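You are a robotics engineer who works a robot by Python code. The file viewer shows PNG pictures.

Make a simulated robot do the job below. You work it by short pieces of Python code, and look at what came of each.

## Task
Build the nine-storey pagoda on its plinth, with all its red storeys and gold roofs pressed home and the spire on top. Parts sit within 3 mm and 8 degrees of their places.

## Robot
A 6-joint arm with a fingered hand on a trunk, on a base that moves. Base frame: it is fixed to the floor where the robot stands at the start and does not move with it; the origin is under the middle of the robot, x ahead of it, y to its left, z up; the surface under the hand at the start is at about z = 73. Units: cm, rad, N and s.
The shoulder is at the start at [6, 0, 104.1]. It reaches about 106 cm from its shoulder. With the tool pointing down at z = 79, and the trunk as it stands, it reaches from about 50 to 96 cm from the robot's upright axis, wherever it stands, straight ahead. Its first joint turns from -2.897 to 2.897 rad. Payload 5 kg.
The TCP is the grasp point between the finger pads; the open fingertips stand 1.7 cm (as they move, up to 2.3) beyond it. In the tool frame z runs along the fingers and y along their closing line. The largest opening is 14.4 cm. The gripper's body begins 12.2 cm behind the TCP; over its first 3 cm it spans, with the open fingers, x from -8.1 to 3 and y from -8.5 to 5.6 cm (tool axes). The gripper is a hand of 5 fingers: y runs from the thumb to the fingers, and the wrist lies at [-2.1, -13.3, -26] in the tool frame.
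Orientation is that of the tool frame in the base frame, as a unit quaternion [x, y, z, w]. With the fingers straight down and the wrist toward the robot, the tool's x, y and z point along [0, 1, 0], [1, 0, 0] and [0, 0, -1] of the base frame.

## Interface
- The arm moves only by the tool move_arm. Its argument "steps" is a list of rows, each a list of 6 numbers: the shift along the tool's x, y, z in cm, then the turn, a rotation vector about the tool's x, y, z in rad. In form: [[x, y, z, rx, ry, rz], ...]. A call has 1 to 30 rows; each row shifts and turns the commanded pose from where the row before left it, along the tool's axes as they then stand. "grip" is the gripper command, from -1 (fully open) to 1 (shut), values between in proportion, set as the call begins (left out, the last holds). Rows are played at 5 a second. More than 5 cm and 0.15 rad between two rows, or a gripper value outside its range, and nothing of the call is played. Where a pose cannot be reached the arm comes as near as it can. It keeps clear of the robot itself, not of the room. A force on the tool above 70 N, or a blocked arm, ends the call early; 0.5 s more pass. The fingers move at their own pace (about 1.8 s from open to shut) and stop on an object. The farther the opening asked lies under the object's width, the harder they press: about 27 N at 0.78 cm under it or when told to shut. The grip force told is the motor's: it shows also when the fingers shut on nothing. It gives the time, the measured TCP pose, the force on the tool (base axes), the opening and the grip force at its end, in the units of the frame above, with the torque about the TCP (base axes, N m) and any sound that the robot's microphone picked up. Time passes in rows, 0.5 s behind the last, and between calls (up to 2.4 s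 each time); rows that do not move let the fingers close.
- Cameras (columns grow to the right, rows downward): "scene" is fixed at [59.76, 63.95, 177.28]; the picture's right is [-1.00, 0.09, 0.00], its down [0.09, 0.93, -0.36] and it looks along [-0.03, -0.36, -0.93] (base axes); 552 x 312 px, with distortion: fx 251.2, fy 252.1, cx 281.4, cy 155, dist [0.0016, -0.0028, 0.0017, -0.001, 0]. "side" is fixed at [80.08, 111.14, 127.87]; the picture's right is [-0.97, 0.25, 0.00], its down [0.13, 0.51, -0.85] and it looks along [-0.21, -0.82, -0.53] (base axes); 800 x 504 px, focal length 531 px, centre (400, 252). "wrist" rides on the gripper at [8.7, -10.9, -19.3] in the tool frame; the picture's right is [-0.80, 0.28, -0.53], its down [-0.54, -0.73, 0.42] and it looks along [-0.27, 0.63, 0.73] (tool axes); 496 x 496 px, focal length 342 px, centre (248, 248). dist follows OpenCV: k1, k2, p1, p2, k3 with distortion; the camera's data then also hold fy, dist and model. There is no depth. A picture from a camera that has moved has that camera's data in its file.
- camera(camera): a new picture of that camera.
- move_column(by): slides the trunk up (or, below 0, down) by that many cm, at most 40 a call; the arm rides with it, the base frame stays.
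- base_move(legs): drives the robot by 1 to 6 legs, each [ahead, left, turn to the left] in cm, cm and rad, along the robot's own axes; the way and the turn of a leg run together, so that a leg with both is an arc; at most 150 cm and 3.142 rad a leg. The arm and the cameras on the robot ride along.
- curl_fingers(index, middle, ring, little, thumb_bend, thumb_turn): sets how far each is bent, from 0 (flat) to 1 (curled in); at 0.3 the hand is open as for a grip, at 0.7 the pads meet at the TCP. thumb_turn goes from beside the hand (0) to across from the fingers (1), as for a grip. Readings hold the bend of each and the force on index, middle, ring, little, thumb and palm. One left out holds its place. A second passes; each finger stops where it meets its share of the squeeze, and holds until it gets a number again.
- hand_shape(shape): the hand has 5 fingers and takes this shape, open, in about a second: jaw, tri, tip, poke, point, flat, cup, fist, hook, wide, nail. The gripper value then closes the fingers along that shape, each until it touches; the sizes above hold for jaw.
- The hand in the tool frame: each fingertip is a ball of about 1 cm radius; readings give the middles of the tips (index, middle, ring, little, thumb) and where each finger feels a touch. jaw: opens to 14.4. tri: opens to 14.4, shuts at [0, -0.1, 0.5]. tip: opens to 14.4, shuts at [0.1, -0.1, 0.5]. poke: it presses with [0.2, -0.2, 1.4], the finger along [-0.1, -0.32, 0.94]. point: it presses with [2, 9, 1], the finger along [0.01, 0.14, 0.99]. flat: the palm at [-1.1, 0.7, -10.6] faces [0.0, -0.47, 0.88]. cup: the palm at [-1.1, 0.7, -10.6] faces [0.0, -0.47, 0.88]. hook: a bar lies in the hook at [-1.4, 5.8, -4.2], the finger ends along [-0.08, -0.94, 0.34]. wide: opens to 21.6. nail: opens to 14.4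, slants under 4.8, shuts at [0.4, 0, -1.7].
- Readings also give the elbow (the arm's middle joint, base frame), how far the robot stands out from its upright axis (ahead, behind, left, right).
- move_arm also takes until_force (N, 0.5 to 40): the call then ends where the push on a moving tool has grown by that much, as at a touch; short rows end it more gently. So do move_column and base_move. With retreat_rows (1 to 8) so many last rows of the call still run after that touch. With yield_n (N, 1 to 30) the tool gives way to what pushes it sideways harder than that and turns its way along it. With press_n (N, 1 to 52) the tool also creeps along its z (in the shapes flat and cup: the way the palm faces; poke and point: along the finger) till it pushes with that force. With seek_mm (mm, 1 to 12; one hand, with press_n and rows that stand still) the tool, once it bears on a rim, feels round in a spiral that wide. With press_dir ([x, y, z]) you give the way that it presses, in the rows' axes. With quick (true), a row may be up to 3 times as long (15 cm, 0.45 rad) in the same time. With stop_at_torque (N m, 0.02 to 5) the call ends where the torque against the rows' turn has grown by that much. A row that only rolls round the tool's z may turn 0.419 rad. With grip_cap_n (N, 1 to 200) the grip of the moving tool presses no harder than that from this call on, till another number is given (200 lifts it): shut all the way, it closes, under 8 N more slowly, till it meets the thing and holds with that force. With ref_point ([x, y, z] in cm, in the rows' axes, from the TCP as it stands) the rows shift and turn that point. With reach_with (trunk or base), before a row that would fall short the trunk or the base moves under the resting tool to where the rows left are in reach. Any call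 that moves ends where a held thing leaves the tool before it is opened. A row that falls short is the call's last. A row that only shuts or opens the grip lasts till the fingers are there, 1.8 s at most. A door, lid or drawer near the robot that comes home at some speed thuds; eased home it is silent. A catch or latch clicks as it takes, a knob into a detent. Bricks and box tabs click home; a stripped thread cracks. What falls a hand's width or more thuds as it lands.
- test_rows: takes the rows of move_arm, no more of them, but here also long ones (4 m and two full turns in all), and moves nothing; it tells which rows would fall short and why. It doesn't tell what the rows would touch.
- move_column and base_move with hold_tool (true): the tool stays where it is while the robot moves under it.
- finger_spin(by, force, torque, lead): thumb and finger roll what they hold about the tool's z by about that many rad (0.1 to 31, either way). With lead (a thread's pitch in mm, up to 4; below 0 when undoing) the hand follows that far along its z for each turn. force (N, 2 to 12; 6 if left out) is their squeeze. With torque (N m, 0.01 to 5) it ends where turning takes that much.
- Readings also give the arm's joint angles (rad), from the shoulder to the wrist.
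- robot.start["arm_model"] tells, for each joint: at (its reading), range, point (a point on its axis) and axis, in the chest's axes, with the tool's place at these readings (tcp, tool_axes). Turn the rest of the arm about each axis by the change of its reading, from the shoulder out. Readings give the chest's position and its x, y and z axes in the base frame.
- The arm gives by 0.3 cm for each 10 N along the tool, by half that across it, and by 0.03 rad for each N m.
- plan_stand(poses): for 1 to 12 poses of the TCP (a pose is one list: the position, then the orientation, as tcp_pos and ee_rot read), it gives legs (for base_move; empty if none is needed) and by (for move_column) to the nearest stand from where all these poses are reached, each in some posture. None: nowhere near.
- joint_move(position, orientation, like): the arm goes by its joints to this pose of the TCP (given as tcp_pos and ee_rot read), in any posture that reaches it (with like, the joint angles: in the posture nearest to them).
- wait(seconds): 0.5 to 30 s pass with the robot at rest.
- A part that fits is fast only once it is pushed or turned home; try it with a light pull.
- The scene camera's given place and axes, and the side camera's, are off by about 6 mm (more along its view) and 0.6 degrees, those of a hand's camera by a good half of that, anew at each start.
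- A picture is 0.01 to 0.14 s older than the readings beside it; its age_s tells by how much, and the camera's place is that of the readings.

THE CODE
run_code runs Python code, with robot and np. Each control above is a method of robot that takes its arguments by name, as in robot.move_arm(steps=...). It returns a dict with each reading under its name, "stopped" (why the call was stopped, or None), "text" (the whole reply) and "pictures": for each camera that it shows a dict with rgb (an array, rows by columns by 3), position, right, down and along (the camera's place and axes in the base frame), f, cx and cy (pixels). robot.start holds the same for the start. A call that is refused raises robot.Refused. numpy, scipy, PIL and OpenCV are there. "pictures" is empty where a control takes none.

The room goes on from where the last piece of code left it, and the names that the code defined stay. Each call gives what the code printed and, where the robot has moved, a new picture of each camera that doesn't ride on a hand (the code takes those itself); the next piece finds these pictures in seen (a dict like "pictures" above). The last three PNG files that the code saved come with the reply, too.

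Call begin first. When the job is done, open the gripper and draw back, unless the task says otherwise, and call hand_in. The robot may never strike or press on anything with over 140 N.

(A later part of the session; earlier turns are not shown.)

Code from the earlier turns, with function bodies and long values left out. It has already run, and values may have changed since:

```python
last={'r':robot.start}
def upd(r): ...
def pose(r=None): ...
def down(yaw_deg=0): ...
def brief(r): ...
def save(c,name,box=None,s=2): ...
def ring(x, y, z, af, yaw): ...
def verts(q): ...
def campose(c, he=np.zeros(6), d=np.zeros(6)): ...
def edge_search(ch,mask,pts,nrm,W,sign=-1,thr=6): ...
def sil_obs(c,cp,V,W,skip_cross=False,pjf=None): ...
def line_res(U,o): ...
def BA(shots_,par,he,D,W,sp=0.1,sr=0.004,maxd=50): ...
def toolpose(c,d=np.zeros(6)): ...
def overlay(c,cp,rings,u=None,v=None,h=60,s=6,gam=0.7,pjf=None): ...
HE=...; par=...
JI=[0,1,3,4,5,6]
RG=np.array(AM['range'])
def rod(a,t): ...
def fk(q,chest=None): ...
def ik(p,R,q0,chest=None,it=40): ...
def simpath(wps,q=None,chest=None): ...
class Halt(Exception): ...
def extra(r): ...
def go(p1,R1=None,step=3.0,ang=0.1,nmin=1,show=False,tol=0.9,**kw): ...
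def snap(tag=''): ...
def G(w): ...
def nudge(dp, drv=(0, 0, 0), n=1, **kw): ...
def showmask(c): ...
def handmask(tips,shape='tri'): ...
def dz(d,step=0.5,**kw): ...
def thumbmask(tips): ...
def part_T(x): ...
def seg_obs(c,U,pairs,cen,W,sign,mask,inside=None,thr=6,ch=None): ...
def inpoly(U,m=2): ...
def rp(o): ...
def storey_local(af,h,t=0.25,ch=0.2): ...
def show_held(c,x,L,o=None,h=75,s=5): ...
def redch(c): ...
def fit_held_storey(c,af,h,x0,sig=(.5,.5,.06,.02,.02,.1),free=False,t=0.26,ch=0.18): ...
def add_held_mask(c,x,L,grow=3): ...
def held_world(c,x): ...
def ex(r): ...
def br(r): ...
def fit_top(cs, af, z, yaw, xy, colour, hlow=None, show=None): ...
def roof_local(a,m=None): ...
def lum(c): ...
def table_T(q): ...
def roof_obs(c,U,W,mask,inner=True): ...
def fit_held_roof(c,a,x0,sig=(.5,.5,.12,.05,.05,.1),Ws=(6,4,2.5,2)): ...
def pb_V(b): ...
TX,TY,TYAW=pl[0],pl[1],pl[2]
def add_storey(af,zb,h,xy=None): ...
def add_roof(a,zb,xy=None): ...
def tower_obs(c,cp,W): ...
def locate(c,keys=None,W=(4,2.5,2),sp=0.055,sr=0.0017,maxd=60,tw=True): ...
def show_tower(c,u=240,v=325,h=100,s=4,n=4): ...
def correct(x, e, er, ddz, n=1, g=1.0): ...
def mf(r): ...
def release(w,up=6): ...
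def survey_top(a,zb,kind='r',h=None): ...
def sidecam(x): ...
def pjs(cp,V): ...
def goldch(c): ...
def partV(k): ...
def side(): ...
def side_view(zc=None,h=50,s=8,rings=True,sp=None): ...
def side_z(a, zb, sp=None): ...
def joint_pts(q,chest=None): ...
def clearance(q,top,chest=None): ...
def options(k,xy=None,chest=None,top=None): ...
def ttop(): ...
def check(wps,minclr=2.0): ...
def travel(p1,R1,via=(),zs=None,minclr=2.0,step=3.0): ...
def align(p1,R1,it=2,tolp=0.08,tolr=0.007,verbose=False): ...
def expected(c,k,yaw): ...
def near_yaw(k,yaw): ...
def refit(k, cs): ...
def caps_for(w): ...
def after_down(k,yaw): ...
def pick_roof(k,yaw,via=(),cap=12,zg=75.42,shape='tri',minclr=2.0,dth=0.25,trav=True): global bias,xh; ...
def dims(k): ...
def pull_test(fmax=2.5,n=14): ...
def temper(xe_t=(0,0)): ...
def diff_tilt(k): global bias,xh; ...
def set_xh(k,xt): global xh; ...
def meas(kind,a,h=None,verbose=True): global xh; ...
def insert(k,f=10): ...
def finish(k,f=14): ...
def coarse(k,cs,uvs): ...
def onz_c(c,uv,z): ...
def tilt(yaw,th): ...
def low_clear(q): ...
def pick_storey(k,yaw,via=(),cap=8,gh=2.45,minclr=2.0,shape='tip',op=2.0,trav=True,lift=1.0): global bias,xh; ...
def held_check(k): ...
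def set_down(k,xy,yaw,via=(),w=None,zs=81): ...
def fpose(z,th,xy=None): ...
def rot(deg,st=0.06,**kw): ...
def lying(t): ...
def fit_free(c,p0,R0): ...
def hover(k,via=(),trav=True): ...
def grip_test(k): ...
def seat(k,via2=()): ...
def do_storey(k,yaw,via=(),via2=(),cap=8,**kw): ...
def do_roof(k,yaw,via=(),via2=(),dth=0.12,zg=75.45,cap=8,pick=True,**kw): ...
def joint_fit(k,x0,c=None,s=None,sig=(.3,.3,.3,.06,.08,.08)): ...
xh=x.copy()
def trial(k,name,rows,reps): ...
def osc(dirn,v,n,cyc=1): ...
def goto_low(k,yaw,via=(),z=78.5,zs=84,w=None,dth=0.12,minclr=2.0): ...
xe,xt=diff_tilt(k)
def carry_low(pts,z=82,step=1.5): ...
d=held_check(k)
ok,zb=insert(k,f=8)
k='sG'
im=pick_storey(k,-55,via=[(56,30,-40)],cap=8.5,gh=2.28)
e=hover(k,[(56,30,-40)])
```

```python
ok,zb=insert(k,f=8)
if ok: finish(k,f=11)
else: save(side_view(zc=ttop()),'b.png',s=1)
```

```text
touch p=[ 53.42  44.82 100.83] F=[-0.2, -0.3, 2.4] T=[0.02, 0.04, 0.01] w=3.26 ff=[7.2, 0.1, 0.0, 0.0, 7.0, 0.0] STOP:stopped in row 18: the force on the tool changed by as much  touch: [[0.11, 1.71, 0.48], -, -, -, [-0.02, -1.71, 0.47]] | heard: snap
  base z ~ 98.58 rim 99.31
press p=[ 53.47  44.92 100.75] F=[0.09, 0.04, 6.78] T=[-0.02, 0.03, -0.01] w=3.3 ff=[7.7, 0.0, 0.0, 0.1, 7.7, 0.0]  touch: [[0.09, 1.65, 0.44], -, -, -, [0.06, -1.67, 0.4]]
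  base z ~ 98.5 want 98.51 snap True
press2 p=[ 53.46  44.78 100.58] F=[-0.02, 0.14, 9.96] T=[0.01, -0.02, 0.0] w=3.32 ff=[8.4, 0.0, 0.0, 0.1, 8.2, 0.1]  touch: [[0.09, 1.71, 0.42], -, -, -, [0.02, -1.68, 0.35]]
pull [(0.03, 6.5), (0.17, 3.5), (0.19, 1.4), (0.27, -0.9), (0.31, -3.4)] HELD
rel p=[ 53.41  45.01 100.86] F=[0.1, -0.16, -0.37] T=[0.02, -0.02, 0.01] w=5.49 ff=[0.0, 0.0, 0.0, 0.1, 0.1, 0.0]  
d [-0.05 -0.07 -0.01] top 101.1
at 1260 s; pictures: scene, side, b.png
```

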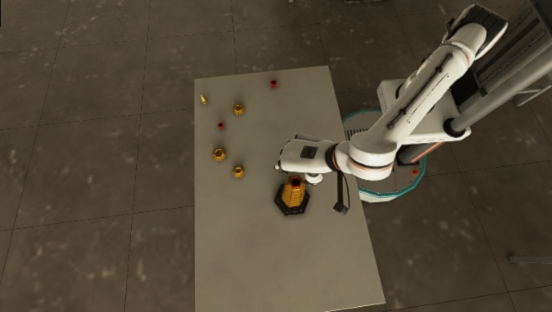

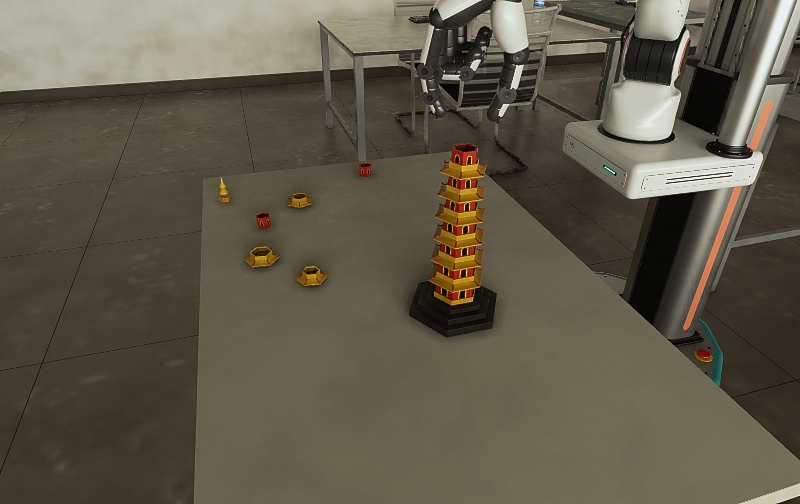

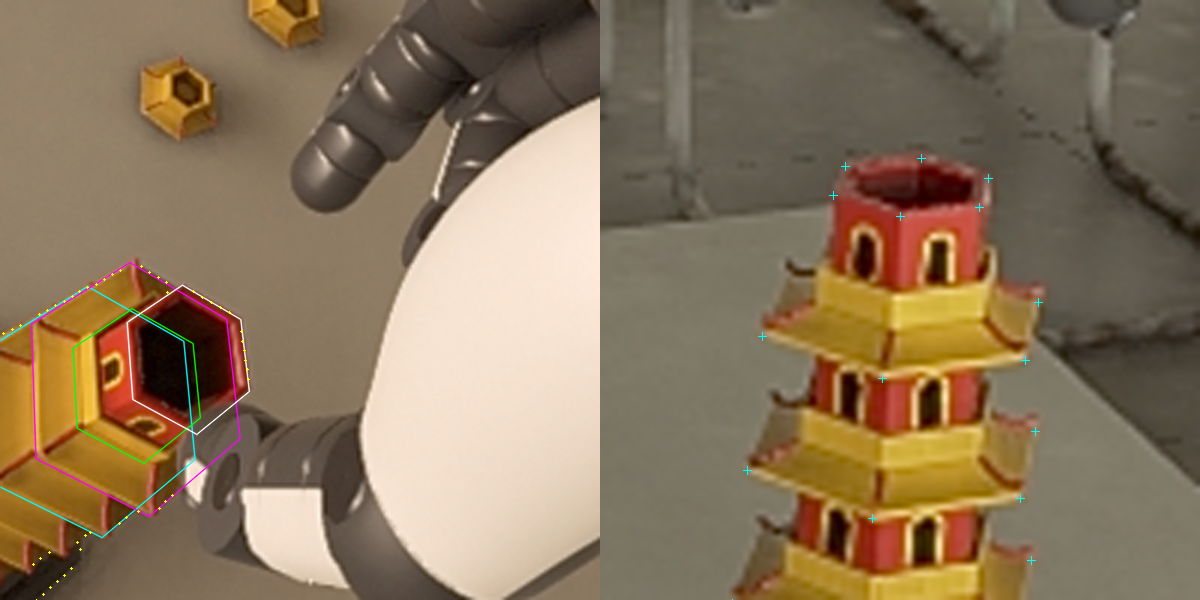

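```python
for bx,by in [(-9.8,8),(-2,8),(3,8),(3,2),(0,14)]:
    ch=(np.array([bx,by,104.2]),np.eye(3)); print('BASE',bx,by)
    for kk,top in [('rF',101.1),('sI',102.7),('rI',104.5),('sH',106),('rH',108),('spire',109.5)]:
        print('  ',kk,[o for o in options(kk,chest=ch,top=top) if 'rel -' in o])
    for z in (104,110,116,121):
        qq,e=ik(np.r_[TX,TY,z],down(-27.4),last['r']['joint angles'],ch,it=150); print('   tower',z,qq.round(2),round(e,2),np.minimum(qq-RG[:,0],RG[:,1]-qq)[JI].min().round(2))
```

```text
BASE -9.8 8
   rF ['yaw -36 (rel -44) e1.7 m0.47 j5 1.10 clr (11.9, 10)']
   sI ['yaw -69 (rel -51) e0.0 m0.81 j5 0.74 clr (37.0, 9)']
   rI ['yaw -66 (rel -61) e0.0 m0.93 j5 1.14 clr (25.6, 10)', 'yaw -6 (rel -1) e0.0 m1.14 j5 0.33 clr (29.0, 9)']
   sH ['yaw -48 (rel -49) e0.3 m0.07 j5 1.35 clr (20.7, 10)']
   rH ['yaw -33 (rel -48) e0.0 m0.81 j5 1.03 clr (2.4, 10)']
   spire ['yaw -60 (rel -52) e9.8 m0.47 j5 1.11 clr (30.5, 10)']
   tower 104 [-0.75  0.47  0.    1.29 -1.06  1.44  1.  ] 0.0 1.26
   tower 110 [-0.75  0.47  0.    1.15 -1.09  1.58  0.85] 0.0 1.12
   tower 116 [-0.75  0.5   0.    0.96 -1.15  1.76  0.68] 0.0 0.93
   tower 121 [-0.75  0.56  0.    0.73 -1.23  1.94  0.5 ] 0.0 0.7
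BASE -2 8
   rF ['yaw -36 (rel -45) e0.0 m0.96 j5 0.92 clr (13.2, 10)']
   sI ['yaw -69 (rel -49) e0.0 m0.54 j5 0.66 clr (36.9, 9)']
   rI ['yaw -66 (rel -60) e0.0 m1.17 j5 0.97 clr (26.1, 10)']
   sH ['yaw -48 (rel -49) e0.0 m1.04 j5 0.92 clr (21.6, 10)']
   rH ['yaw -33 (rel -50) e0.0 m1.14 j5 0.89 clr (2.7, 10)']
   spire ['yaw -60 (rel -51) e2.4 m0.47 j5 1.17 clr (29.9, 11)']
   tower 104 [-0.84  0.31  0.    1.52 -1.09  1.44  1.12] 0.0 1.04
   tower 110 [-0.84  0.29  0.    1.4  -1.11  1.58  0.97] 0.0 1.17
   tower 116 [-0.84  0.3   0.    1.24 -1.16  1.74  0.82] 0.0 1.12
   tower 121 [-0.84  0.33  0.    1.07 -1.23  1.89  0.67] 0.0 0.97
BASE 3 8
   rF ['yaw -36 (rel -46) e0.0 m1.13 j5 0.83 clr (13.9, 10)']
   sI ['yaw -69 (rel -47) e0.0 m0.38 j5 0.62 clr (37.0, 9)']
   rI ['yaw -66 (rel -60) e0.0 m0.95 j5 0.90 clr (26.3, 10)']
   sH ['yaw -48 (rel -49) e0.0 m1.18 j5 0.83 clr (22.0, 10)']
   rH ['yaw -33 (rel -51) e0.0 m1.07 j5 0.84 clr (2.9, 10)']
   spire ['yaw -60 (rel -51) e0.0 m0.68 j5 1.09 clr (29.8, 11)']
   tower 104 [-0.92  0.22  0.    1.64 -1.1   1.47  1.19] 0.0 0.92
   tower 110 [-0.92  0.2   0.    1.52 -1.13  1.61  1.04] 0.0 1.05
   tower 116 [-0.92  0.2   0.    1.37 -1.18  1.76  0.88] 0.0 1.1
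   tower 121 [-0.92  0.23  0.    1.21 -1.25  1.91  0.74] 0.0 0.95
BASE 3 2
   rF ['yaw -36 (rel -50) e0.0 m1.07 j5 0.93 clr (14.2, 10)']
   sI ['yaw -69 (rel -53) e0.0 m0.35 j5 0.70 clr (37.0, 9)']
   rI ['yaw -66 (rel -64) e0.0 m0.98 j5 0.98 clr (26.8, 10)', 'yaw -6 (rel -4) e0.0 m0.72 j5 0.05 clr (29.0, 9)']
   sH ['yaw -48 (rel -53) e0.0 m1.15 j5 0.91 clr (22.9, 10)']
   rH ['yaw -33 (rel -55) e0.0 m1.18 j5 0.95 clr (3.2, 10)']
   spire ['yaw -60 (rel -55) e0.0 m0.69 j5 1.15 clr (32.3, 11)']
   tower 104 [-0.98  0.36  0.    1.45 -1.13  1.56  1.17] 0.0 1.11
   tower 110 [-0.98  0.34  0.    1.33 -1.17  1.71  1.02] 0.0 1.15
   tower 116 [-0.98  0.36  0.    1.16 -1.24  1.87  0.85] 0.0 0.99
   tower 121 [-0.98  0.4   0.    0.98 -1.33  2.04  0.68] 0.0 0.83
BASE 0 14
   rF ['yaw -36 (rel -41) e0.0 m1.09 j5 0.78 clr (13.0, 10)']
   sI ['yaw -69 (rel -43) e0.0 m0.53 j5 0.57 clr (36.9, 10)']
   rI ['yaw -66 (rel -55) e0.0 m1.08 j5 0.87 clr (25.3, 10)']
   sH ['yaw -48 (rel -45) e0.0 m1.12 j5 0.81 clr (20.7, 10)']
   rH ['yaw -33 (rel -46) e0.0 m1.08 j5 0.77 clr (2.4, 10)']
   spire ['yaw -60 (rel -47) e1.1 m0.47 j5 1.12 clr (27.3, 11)']
   tower 104 [-0.79  0.15  0.    1.73 -1.07  1.36  1.14] 0.0 0.84
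   tower 110 [-0.79  0.12  0.    1.61 -1.08  1.5   0.99] 0.0 0.95
   tower 116 [-0.79  0.13  0.    1.46 -1.12  1.65  0.84] 0.0 1.1
   tower 121 [-0.79  0.15  0.    1.32 -1.17  1.79  0.71] 0.0 1.08
at 1260 s; pictures: none, as the robot has not moved
```

```python
p0,R0=pose()
wps=[(np.r_[p0[:2],110],R0),([52,24,110],down(-40))]; print(check(wps))
for p,R in wps: go(p,R)
r=upd(robot.base_move(legs=[[12,-1,0]])); print(brief(r),r['robot x, y, heading'],r['chest position'])
c=snap(); print(locate(c).round(3),c['d0'].round(3))
k='rF'
wps=[([66,20,95],down(-40))]; print(check(wps))
for p,R in wps: go(p,R)
goto_low(k,-36,via=[(76,20,-38,88)])
im=pick_roof(k,-36,shape='tip',dth=0.12,zg=75.54,cap=12.5,trav=False); save(im,'c.png',s=1)
xe,xt=diff_tilt(k); print(xe.round(3),xt.round(3),last['r']['finger_force'])
```

```text
{'q': array([-0.48,  0.14,  0.  ,  1.59, -1.05,  1.43,  0.94]), 'marg': np.float64(0.97), 'sing': np.float64(1.43), 'err': np.float64(0.0), 'clr': (5.3, 3)}
p=[ 64.04  23.1  110.18] yaw=-39.7 z=[ 0.002 -0.004 -1.   ] F=[0.0, -1.0, 0.0] T=[0.03, 0.06, -0.01] w=5.53 ff=0.0 stop=None [1.81, 7.19, -0.001] [2.1, 6.96, 104.18]
[-0.066  0.032 -0.041  0.002  0.001  0.001] [-0.049 -0.001 -0.032  0.001  0.     0.   ]
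{'q': array([-0.41,  0.25,  0.  ,  1.82, -1.04,  1.05,  1.26]), 'marg': np.float64(0.75), 'sing': np.float64(1.05), 'err': np.float64(0.0), 'clr': (14.6, 9)}
{'q': array([-0.33,  0.91,  0.  ,  1.23, -1.06,  0.89,  1.27]), 'marg': np.float64(0.74), 'sing': np.float64(0.89), 'err': np.float64(0.0), 'clr': (14.3, 10)}
  aligned 1 [ 0.01 -0.12 -0.06] [-3.  5. -6.]
  aligned 2 [ 0.08  0.02 -0.01] [-2. -4. -2.]
bias [-0.041  0.036 -0.002  0.    -0.001 -0.003]
grip p=[83.96 22.19 75.5 ] F=[-0.05, 0.11, -0.01] T=[0.02, 0.01, -0.02] w=3.25 ff=[11.3, 0.0, 0.1, 0.0, 11.1, 0.1]  touch: [[0.04, 1.72, 0.63], -, -, -, [-0.04, -1.96, 0.43]]
lift p=[84.01 22.2  76.38] F=[-0.09, 0.15, -0.47] T=[-0.03, 0.01, 0.01] w=3.25 ff=[11.3, 0.1, 0.1, 0.0, 11.0, 0.0]  touch: [[0.11, 1.67, 0.58], -, -, -, [0.01, -1.83, 0.34]]
exp [0.062 0.004 2.535 0.019 0.001 0.002] fit [ 0.061 -0.196  2.53   0.015 -0.011 -0.007] mad 0.34 108
free [ 0.044 -0.167  2.562  0.012 -0.017 -0.009]
before-exp [-0.052 -0.017 -0.025  0.05  -0.034  0.006] after-before [ 0.003 -0.145  0.022 -0.049  0.014 -0.017] true est [ 0.065 -0.141  2.557 -0.031  0.015 -0.015]
[0.062 0.004 2.535 0.019 0.001 0.002] [ 0.065 -0.141  2.557 -0.031  0.015 -0.015] 12.4
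at 1281 s; pictures: scene, side, c.png
```

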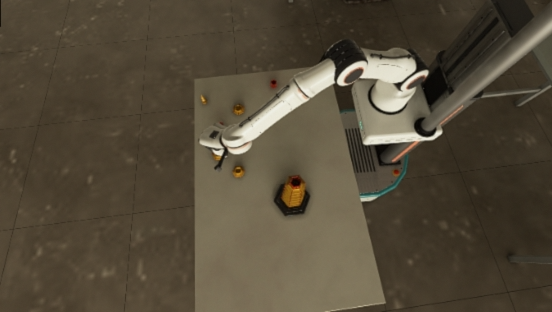

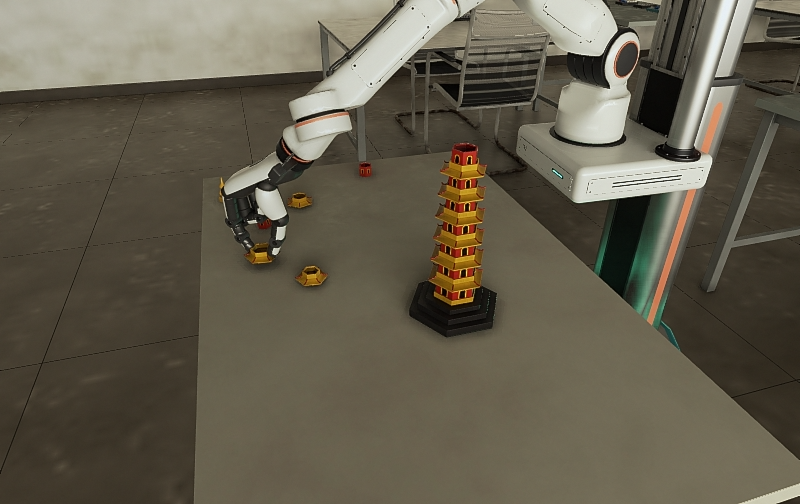

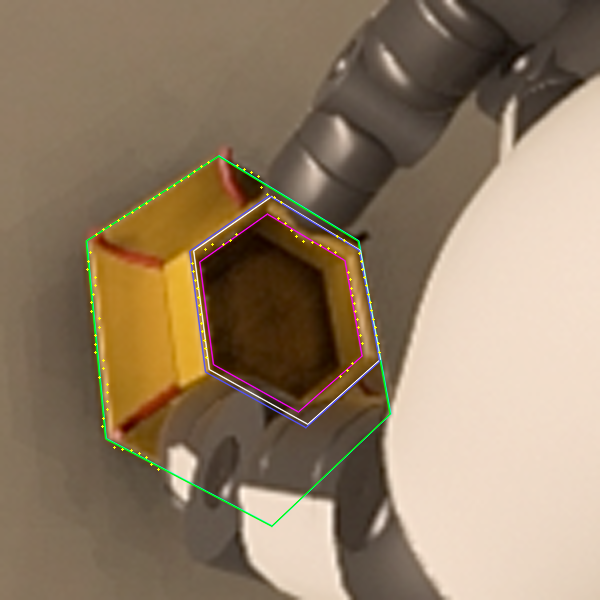

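```python
xt[3:5]=(xt[3:5]+xe[3:5])/2; set_xh(k,xt)
grip_test(k)
carry_low([(68,20,-40)])
d=held_check(k)
if abs(d[5])>0.04 or np.linalg.norm(d[:2])>0.12: raise Halt('creep')
e=hover(k,[(58,34,-33)]); print(e)
```

```text
xh [ 0.065 -0.162  2.556 -0.006  0.007 -0.016]
  moved [-0.01   0.008  0.003  0.    -0.004  0.007] mad 0.37 3.25 ff=[11.3, 0.0, 0.1, 0.0, 11.1, 0.0]  touch: [[0.11, 1.72, 0.54], -, -, -, [0.03, -1.88, 0.37]] [0.1, 2.41, 0.52] [-0.08, -2.74, 0.39]
{'q': array([-0.4 ,  0.48,  0.  ,  1.85, -1.17,  0.84,  1.59]), 'marg': np.float64(0.71), 'sing': np.float64(0.84), 'err': np.float64(0.0), 'clr': (8.4, 9)}
  moved [-0.011  0.066  0.021  0.002  0.     0.005] mad 0.47 3.27 ff=[11.4, 0.0, 0.0, 0.1, 11.3, 0.0]  touch: [[0.03, 1.75, 0.64], -, -, -, [0.15, -1.9, 0.41]] [0.1, 2.41, 0.52] [-0.08, -2.74, 0.39]
inhand [ 0.086 -0.112  2.561 -0.006  0.006 -0.015] mad 0.3 part [ 53.71  44.82 105.07] err [-0.31  0.05] [-5.  2.  4.] d [ 0.01 -0.02 -0.01] n [79, 25, 4, 15]
inhand [ 0.083 -0.131  2.557 -0.006  0.007 -0.023] mad 0.31 part [ 53.37  44.81 102.85] err [0.02 0.07] [ 2. -0. -6.] d [-0.01 -0.03 -0.01] n [82, 27, 4, 6, 12]
inhand [ 0.038 -0.163  2.555 -0.006  0.004 -0.023] mad 0.25 part [ 53.27  44.8  101.37] err [0.13 0.08] [ 5. -0. -6.] d [ 0.03 -0.06 -0.  ] n [63, 28, 6, 5, 6, 7, 9]
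inhand [ 0.041 -0.168  2.554 -0.006  0.004 -0.022] mad 0.27 part [ 53.29  44.85 101.68] err [0.1  0.03] [ 4. -1. -5.] d [-0.   -0.04 -0.01] n [82, 27, 6, 4, 6, 6]
inhand [ 0.039 -0.168  2.555 -0.006  0.004 -0.024] mad 0.27 part [ 53.32  44.92 101.46] err [ 0.08 -0.05] [ 6. -1. -7.] d [-0.01 -0.07  0.01] n [74, 28, 5, 6, 5, 8, 8]
inhand [ 0.042 -0.163  2.555 -0.006  0.004 -0.021] mad 0.29 part [ 53.41  44.86 101.52] err [-0.01  0.01] [-3. -1. -3.] d [-0.03 -0.04 -0.  ] n [77, 26, 6, 5, 4, 6, 8]
0.01916043572717671
at 1305 s; pictures: scene, side, a.png
```

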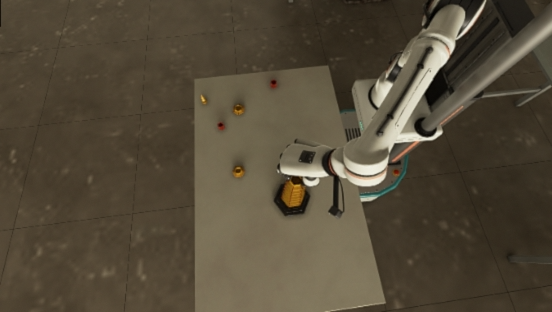

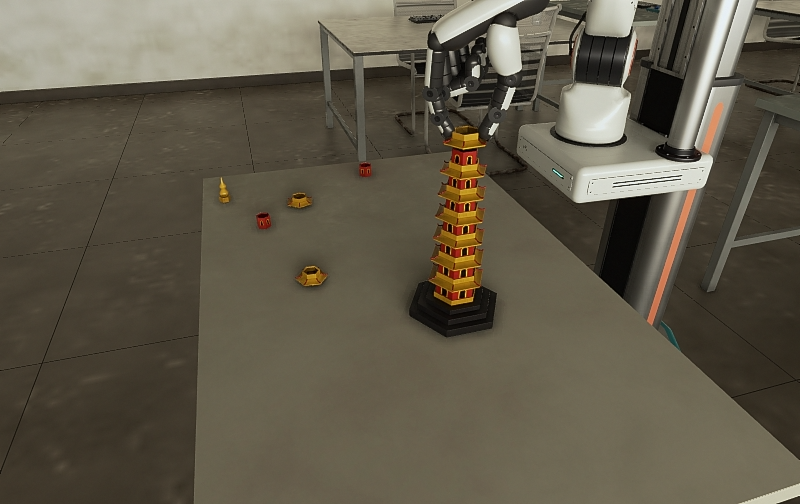

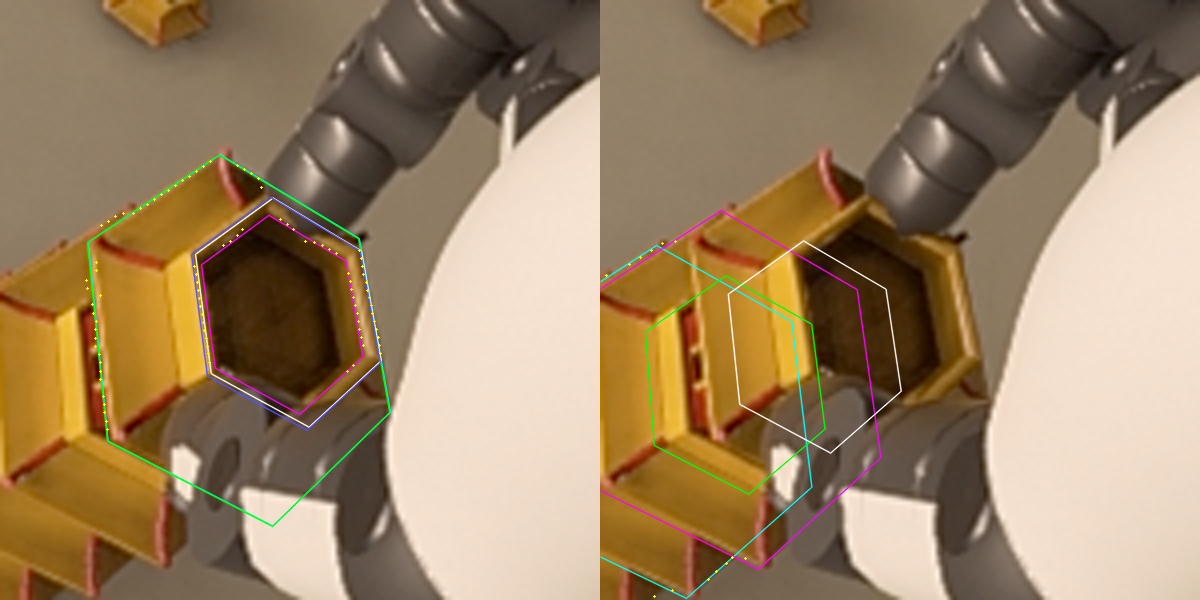

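```python
ok,zb=insert(k,f=8)
if ok: finish(k,f=11)
else: save(side_view(zc=ttop()),'b.png',s=1)
```

```text
touch p=[ 53.64  44.75 103.31] F=[0.6, 0.3, 0.9] T=[-0.04, -0.1, -0.05] w=3.2 ff=[13.0, 0.0, 0.0, 0.0, 11.2, 0.0] STOP:stopped in row 15: the force on the tool changed by as much  touch: [[0.06, 1.91, 0.84], -, -, -, [-0.02, -1.88, 0.44]] | heard: snap
  base z ~ 100.74 rim 101.1
press p=[ 53.68  44.8  103.29] F=[0.81, -0.62, 7.06] T=[-0.08, -0.21, -0.04] w=3.07 ff=[16.3, 0.1, 0.0, 0.0, 11.0, 0.0]  touch: [[0.2, 1.97, 1.03], -, -, -, [0.07, -1.9, 0.42]]
  base z ~ 100.72 want 100.67 snap True
press2 p=[ 53.64  44.82 103.29] F=[0.96, -0.98, 10.27] T=[-0.13, -0.29, -0.03] w=3.07 ff=[18.8, 0.0, 0.0, 0.0, 11.0, 0.0]  touch: [[0.24, 2.13, 1.05], -, -, -, [0.01, -1.89, 0.42]]
pull [(0.01, 7.1), (-0.03, 2.1), (0.02, 1.1), (0.01, -1.7), (0.01, -2.5), (0.03, -4.8)] HELD
rel p=[ 53.48  44.81 103.31] F=[0.16, -0.09, -0.57] T=[-0.01, -0.01, -0.02] w=5.22 ff=[0.1, 0.0, 0.1, 0.1, 0.0, 0.0]  
side: dx -0.02 zb 100.60 n 23
d [ 0.   -0.02 -0.02] top 102.69
at 1323 s; pictures: scene, side, b.png
```

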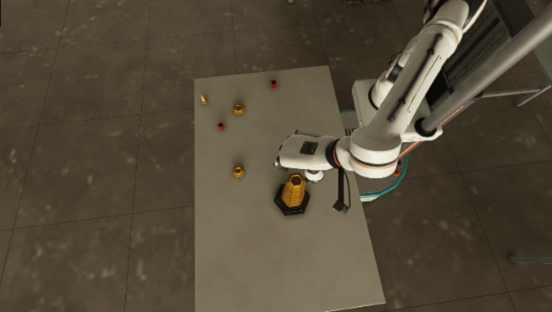

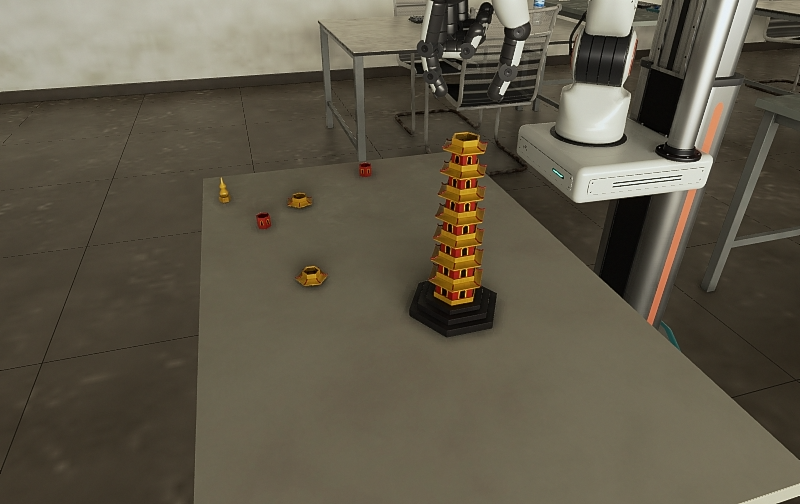

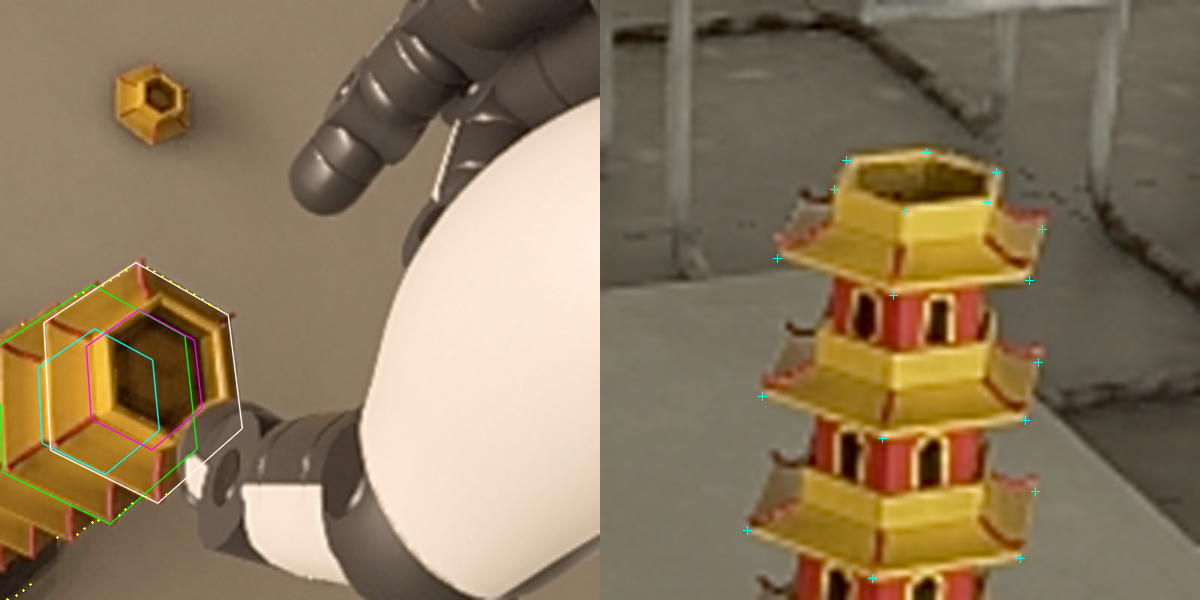

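```python
k='sI'
p0,R0=pose()
wps=[(np.r_[p0[:2],110],R0),([58,24,110],down(-42)),([60,5,95],down(-58))]; print(check(wps))
for p,R in wps: go(p,R)
goto_low(k,-69,z=79)
im=pick_storey(k,-69,cap=8.5,gh=2.26,trav=False); save(im,'c.png',s=1)
if abs(xh[5])>0.07 or abs(xh[3:5]).max()>0.06 or abs(xh[:2]).max()>0.3: raise Halt('odd grip')
grip_test(k); temper()
```

```text
{'q': array([-0.2 ,  0.08,  0.  ,  2.04, -1.07,  1.08,  1.36]), 'marg': np.float64(0.53), 'sing': np.float64(1.08), 'err': np.float64(0.01), 'clr': (5.3, 3)}
{'q': array([ 0.2 ,  0.35,  0.  ,  2.17, -1.36,  0.67,  1.85]), 'marg': np.float64(0.4), 'sing': np.float64(0.67), 'err': np.float64(0.0), 'clr': (23.9, 9)}
  aligned 1 [ 0.13 -0.07  0.03] [-1. -1.  1.]
  aligned 2 [-0.03  0.02 -0.02] [-1. -2.  1.]
grip p=[ 57.05 -13.51  75.32] F=[0.01, 0.32, -0.05] T=[0.02, -0.02, -0.04] w=2.69 ff=[7.2, 0.1, 0.1, 0.0, 7.2, 0.0]  touch: [[0.07, 1.6, 0.5], -, -, -, [0.05, -1.38, 0.41]]
lift p=[ 57.05 -13.32  76.33] F=[0.18, -0.01, -0.06] T=[-0.03, 0.02, 0.02] w=2.69 ff=[7.3, 0.0, 0.0, 0.1, 7.3, 0.0]  touch: [[0.03, 1.55, 0.54], -, -, -, [0.07, -1.36, 0.44]]
exp [-0.022 -0.028  2.281 -0.002  0.002 -0.001] fit [-0.025  0.019  2.3    0.009  0.004 -0.006] mad 0.18 61
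  moved [-0.006  0.015  0.019  0.003 -0.002  0.005] mad 0.19 2.69 ff=[7.3, 0.1, 0.0, 0.1, 7.3, 0.0]  touch: [[0.01, 1.61, 0.49], -, -, -, [0.1, -1.41, 0.39]] [0.02, 2.39, 0.61] [-0.05, -2.32, 0.37]
at 1345 s; pictures: scene, side, c.png
```

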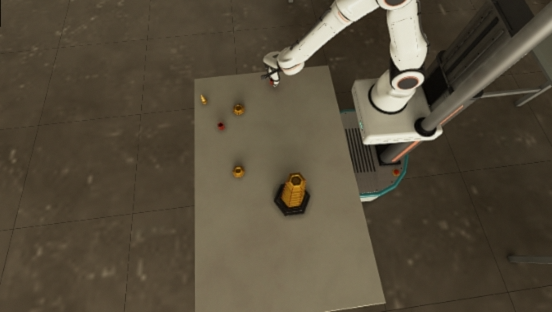

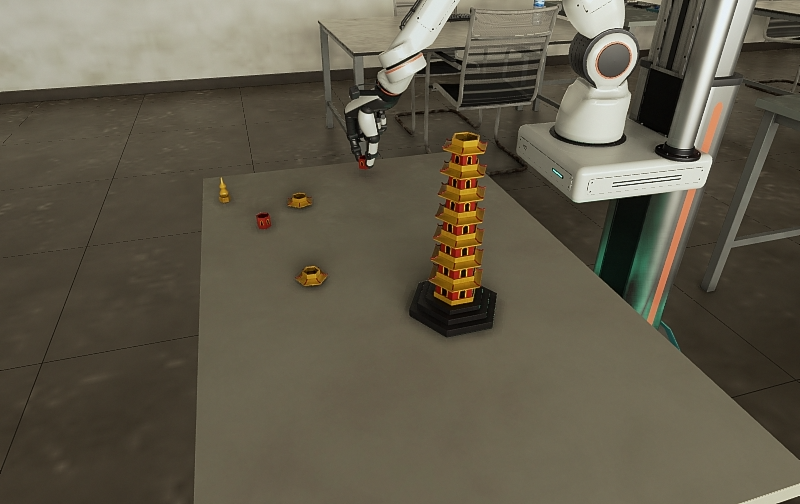

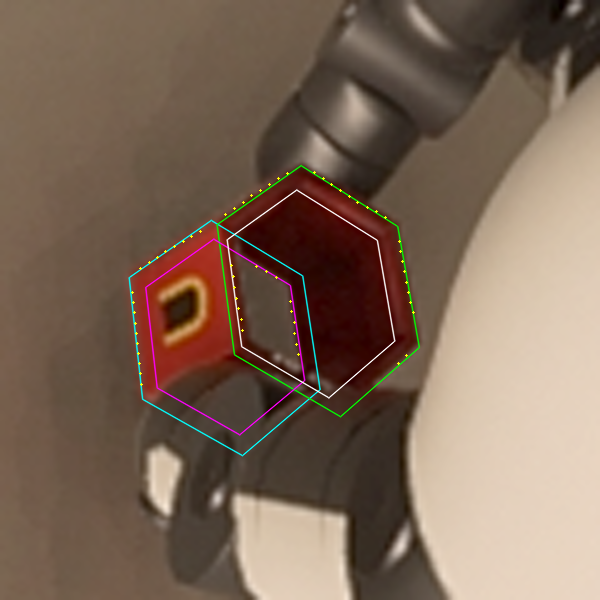

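```python
carry_low([(60,5,-58),(62,18,-50)],z=80)
d=held_check(k)
if abs(d[5])>0.04 or np.linalg.norm(d[:2])>0.12: raise Halt('creep')
e=hover(k,[(57,33,-36)]); print(e)
```

```text
{'q': array([-0.43,  0.43,  0.  ,  2.  , -1.21,  0.91,  1.8 ]), 'marg': np.float64(0.39), 'sing': np.float64(0.66), 'err': np.float64(0.0), 'clr': (7.0, 9)}
  moved [-0.023 -0.005  0.015  0.005  0.005  0.003] mad 0.14 2.74 ff=[7.5, 0.0, 0.0, 0.1, 7.4, 0.0]  touch: [[0.09, 1.63, 0.49], -, -, -, [-0.06, -1.37, 0.4]] [0.07, 2.37, 0.52] [0.09, -2.3, 0.45]
inhand [-0.035  0.024  2.301  0.006  0.006 -0.011] mad 0.16 part [ 53.23  44.8  106.69] err [0.17 0.08] [-5.  3. -8.] d [-0.04 -0.08 -0.01] n [80, 24, 5, 4, 4, 8, 19]
inhand [-0.023  0.021  2.298  0.006  0.003 -0.01 ] mad 0.12 part [ 53.4   44.85 104.54] err [0.   0.02] [-3. -1.  4.] d [ 0.02 -0.   -0.03] n [81, 27, 5, 5, 5, 8, 13]
inhand [-0.019  0.02   2.297  0.006  0.004 -0.007] mad 0.16 part [ 53.44  44.91 103.06] err [-0.05 -0.04] [-3. -1.  8.] d [-0.01 -0.03 -0.01] n [75, 26, 6, 5, 6, 8, 12]
inhand [ 0.078  0.013  2.299  0.006  0.006 -0.005] mad 0.13 part [ 53.48  44.95 103.07] err [-0.08 -0.08] [-4. -0. -0.] d [-0.05 -0.07 -0.02] n [67, 26, 4, 5, 6, 8, 9, 13]
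inhand [ 0.081  0.01   2.299  0.006  0.008 -0.003] mad 0.16 part [ 53.38  44.86 103.04] err [0.02 0.01] [2. 1. 3.] d [-0.02 -0.07 -0.04] n [77, 26, 6, 6, 8, 8, 9, 14]
0.00980524121210208
at 1369 s; pictures: scene, side, a.png
```

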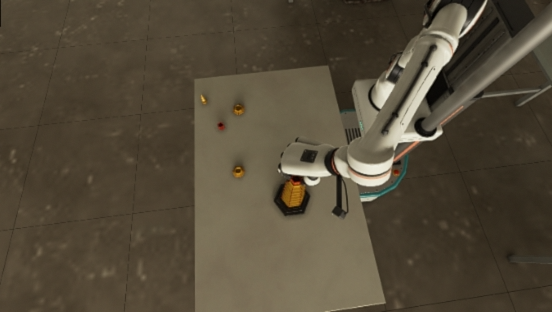

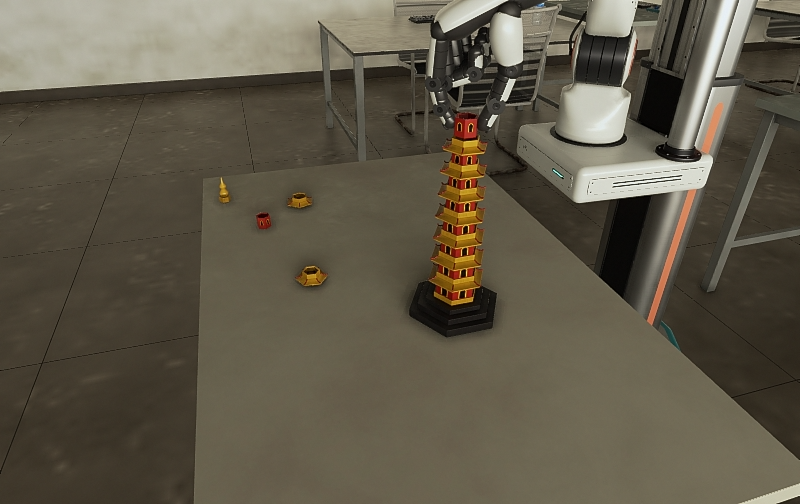

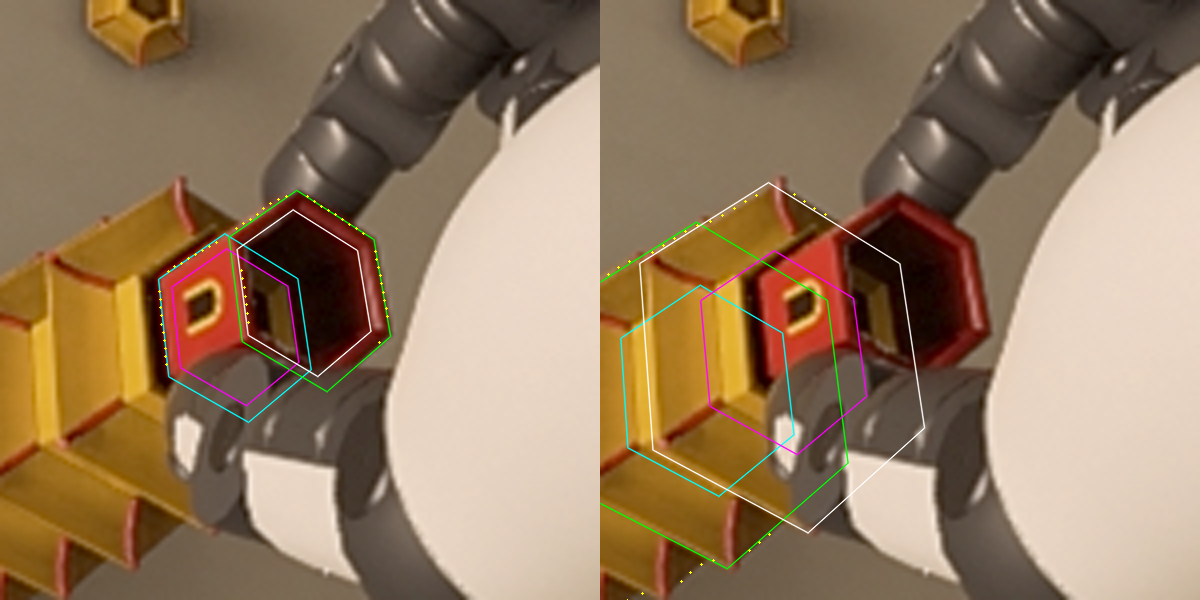

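```python
ok,zb=insert(k,f=8)
if ok: finish(k,f=11)
else: save(side_view(zc=ttop()),'b.png',s=1)
```

```text
touch p=[ 53.39  44.87 104.28] F=[-0.1, -0.7, 0.9] T=[0.02, 0.01, 0.02] w=2.52 ff=[7.3, 0.0, 0.1, 0.0, 7.3, 0.0] STOP:stopped in row 18: the force on the tool changed by as much  touch: [[0.06, 1.55, 0.63], -, -, -, [0.1, -1.48, 0.37]] | heard: snap
  base z ~ 101.95 rim 102.69
press p=[ 53.34  44.86 104.28] F=[-0.08, 0.2, 6.9] T=[-0.01, 0.01, -0.04] w=2.53 ff=[7.9, 0.0, 0.0, 0.0, 8.3, 0.0]  touch: [[0.06, 1.65, 0.53], -, -, -, [0.1, -1.45, 0.43]]
  base z ~ 101.95 want 101.89 snap True
press2 p=[ 53.4   44.95 104.27] F=[-0.21, 0.09, 10.29] T=[0.0, 0.02, -0.03] w=2.54 ff=[8.7, 0.1, 0.0, 0.1, 8.7, 0.0]  touch: [[0.1, 1.6, 0.53], -, -, -, [0.15, -1.38, 0.39]]
pull [(0.05, 7.1), (-0.06, 3.5), (-0.03, 0.6), (-0.02, -0.1), (-0.02, -1.7), (0.1, -5.0)] HELD
rel p=[ 53.28  44.9  104.4 ] F=[-0.12, 0.06, -1.13] T=[-0.01, 0.0, 0.01] w=5.08 ff=[0.0, 0.0, 0.0, 0.0, 0.0, 0.0]  
d [-0.02 -0.01 -0.04] top 104.41
at 1387 s; pictures: scene, side, b.png
```

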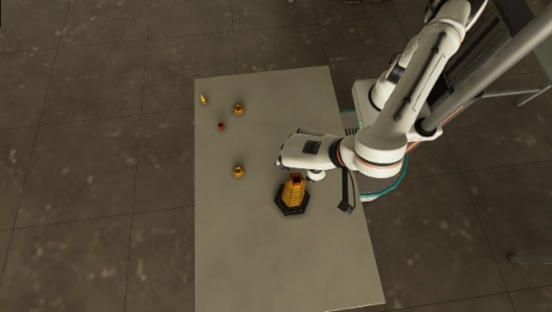

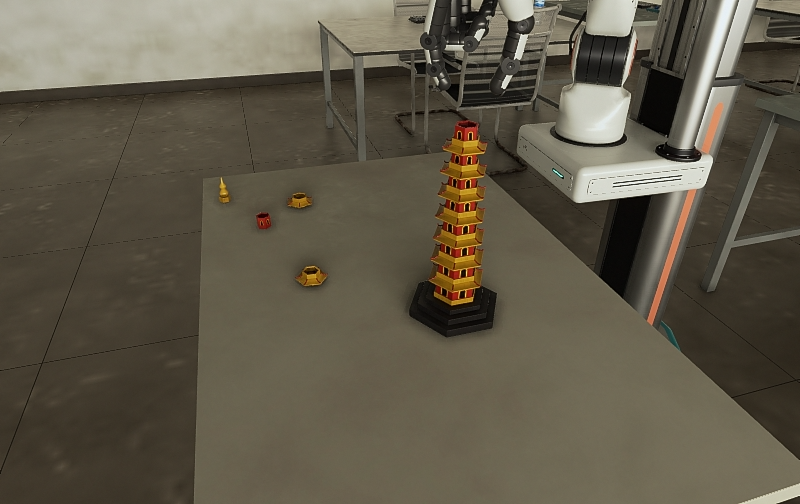

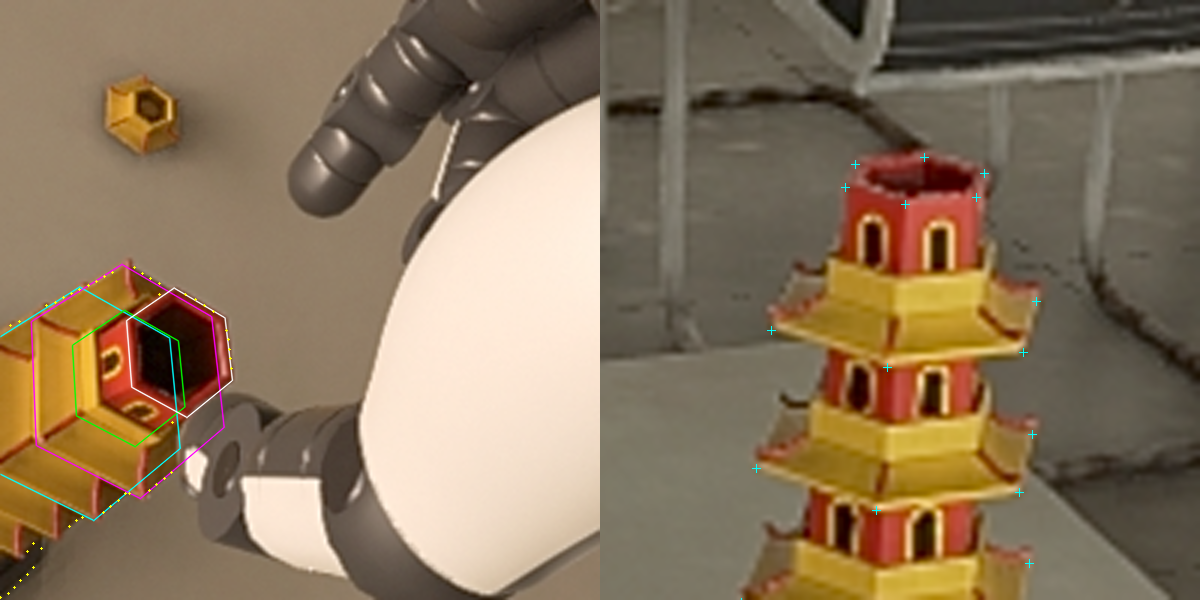

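```python
k='rI'
p0,R0=pose()
wps=[(np.r_[p0[:2],112],R0),([60,24,112],down(-42)),([68,8,95],down(-58))]; print(check(wps))
for p,R in wps: go(p,R)
goto_low(k,-66)
im=pick_roof(k,-66,shape='tip',dth=0.12,zg=75.54,cap=12.5,trav=False); save(im,'c.png',s=1)
xe,xt=diff_tilt(k); print(xe.round(3),xt.round(3),last['r']['finger_force'])
```

```text
{'q': array([-0.22,  0.3 ,  0.  ,  1.76, -1.06,  1.15,  1.31]), 'marg': np.float64(0.8), 'sing': np.float64(1.15), 'err': np.float64(0.0), 'clr': (5.6, 3)}
{'q': array([-0.08,  0.71,  0.  ,  1.59, -1.18,  0.97,  1.62]), 'marg': np.float64(0.8), 'sing': np.float64(0.97), 'err': np.float64(0.0), 'clr': (23.6, 10)}
  aligned 1 [-0.06  0.08  0.09] [ 0.  0. -4.]
  aligned 1 [ 0.04  0.04 -0.04] [ 1.  1. -4.]
bias [-0.015 -0.018  0.001  0.001 -0.    -0.003]
grip p=[74.94 -0.59 75.65] F=[0.02, 0.15, 0.18] T=[0.0, 0.01, 0.01] w=3.02 ff=[10.4, 0.0, 0.0, 0.1, 10.3, 0.0]  touch: [[0.03, 1.6, 0.54], -, -, -, [0.03, -1.55, 0.4]]
lift p=[74.7  -0.56 76.39] F=[-0.19, -0.1, -0.03] T=[-0.01, 0.01, 0.05] w=3.03 ff=[11.1, 0.0, 0.0, 0.1, 11.0, 0.0]  touch: [[0.07, 1.59, 0.48], -, -, -, [0.08, -1.51, 0.36]]
exp [ 0.054 -0.089  2.559  0.026 -0.001  0.004] fit [ 0.095  0.004  2.571  0.029 -0.001 -0.003] mad 0.28 94
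free [ 0.065  0.05   2.646  0.033 -0.003 -0.002]
before-exp [-0.016 -0.085 -0.011  0.058 -0.007  0.01 ] after-before [ 0.037  0.165  0.034 -0.05   0.006 -0.018] true est [ 0.091  0.076  2.593 -0.024  0.005 -0.014]
[ 0.054 -0.089  2.559  0.026 -0.001  0.004] [ 0.091  0.076  2.593 -0.024  0.005 -0.014] 12.0
at 1405 s; pictures: scene, side, c.png
```

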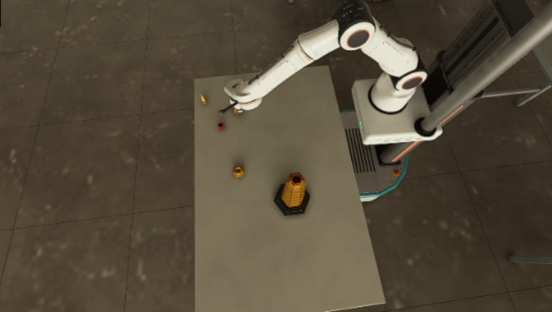

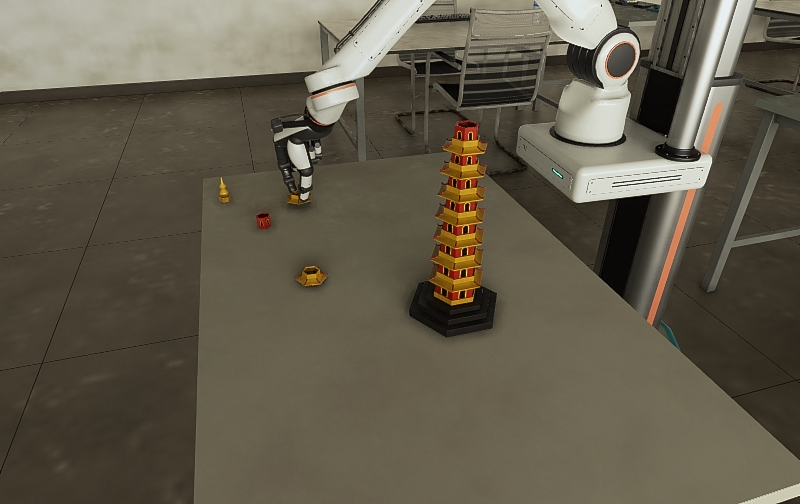

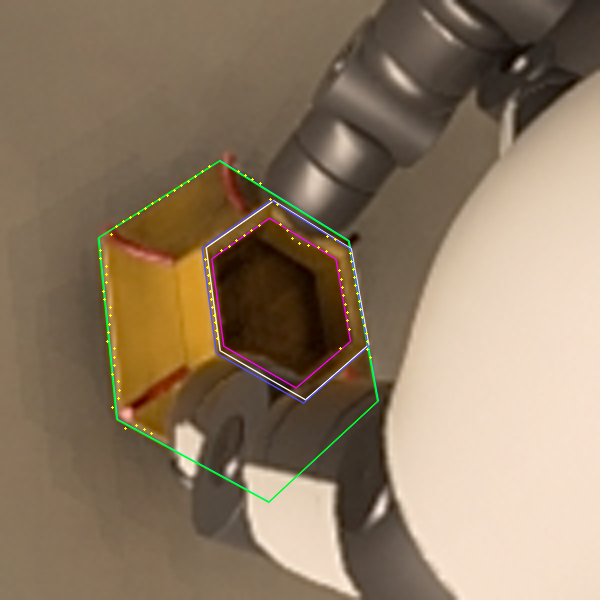

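```python
xt[3:5]=(xt[3:5]+xe[3:5])/2; set_xh(k,xt)
grip_test(k)
carry_low([(65,16,-50)])
d=held_check(k)
if abs(d[5])>0.04 or np.linalg.norm(d[:2])>0.12: raise Halt('creep')
e=hover(k,[(57,33,-36)]); print(e)
```

```text
xh [ 0.086  0.042  2.598  0.002  0.002 -0.016]
  moved [ 0.151 -0.283  0.002 -0.    -0.001 -0.039] mad 0.75 0.71 ff=[0.0, 0.1, 0.1, 0.0, 0.0, 0.1] STOP:stopped in row 9: the held thing left the tool; the commande  [0.08, 1.61, 0.6] [-0.01, -1.4, 0.54]
Traceback (most recent call last):
  File "code107", line 2, in <module>
    grip_test(k)
    ~~~~~~~~~^^^
  File "code78", line 19, in grip_test
    if abs(d[5])>0.04 or np.linalg.norm(d[:2])>0.12: raise Halt('creep')
                                                     ^^^^^^^^^^^^^^^^^^^
Halt: creep
at 1407 s; pictures: scene, side
```

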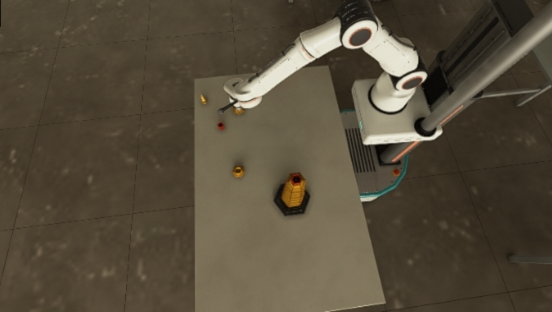

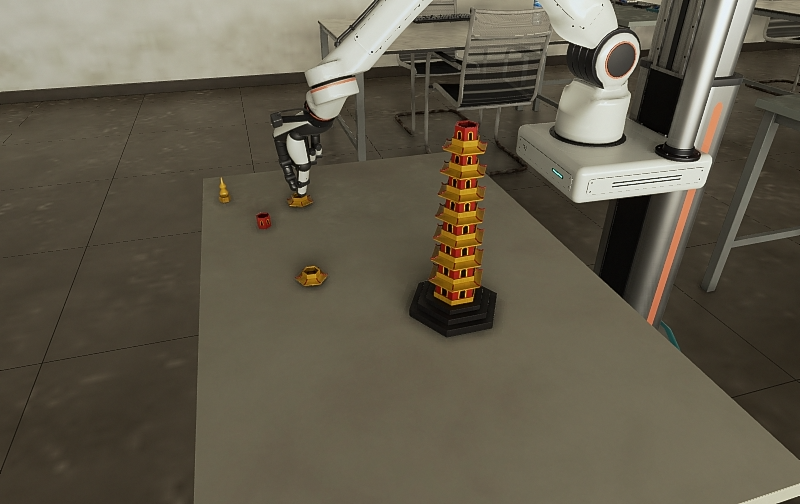

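```python
print(last['r']['text'][:600])
dz(3,1); upd(robot.move_arm(steps=[[0]*6],grip=G(5.5)))
c=snap(); 
print(par[k])
cp=campose(c,HE,c['d0']); V=verts(par[k]); save(overlay(c,cp,[V[:6],V[6:]],h=70,s=5),'c.png',s=1)
```

```text
clock: 1407.0
tcp_pos: [74.82, -0.46, 77.46]
ee_rot: [0.978, 0.207, 0.003, 0.013]
force: [0.4, -0.3, -0.4]
mean force: [-0.56, -0.31, 1.06]
torque: [-0.02, -0.01, -0.01]
width: 0.71
finger_force: 0.1
shape: tip
bend: [0.65, 0.93, 0.95, 0.96, 0.69, 1.0]
finger forces: [0.0, 0.1, 0.1, 0.0, 0.0, 0.1]
fingertips: [[0.08, 1.61, 0.6], [-1.35, -0.46, -6.65], [-3.47, -1.0, -7.91], [-5.17, -1.18, -8.74], [-0.01, -1.4, 0.54]]
joint angles: [-0.082, 0.724, 0.0, 1.593, -1.189, 0.951, 1.646]
elbow: [34.32, 8.87, 128.19]
joints allow a turn about the tool's z of: [1.396, -0.873]
trunk travel left (down, up)
[74.77912621 -0.44667378 53.77859298  5.385      73.55        3.1        75.07      ]
at 1409 s; pictures: scene, side, c.png
```

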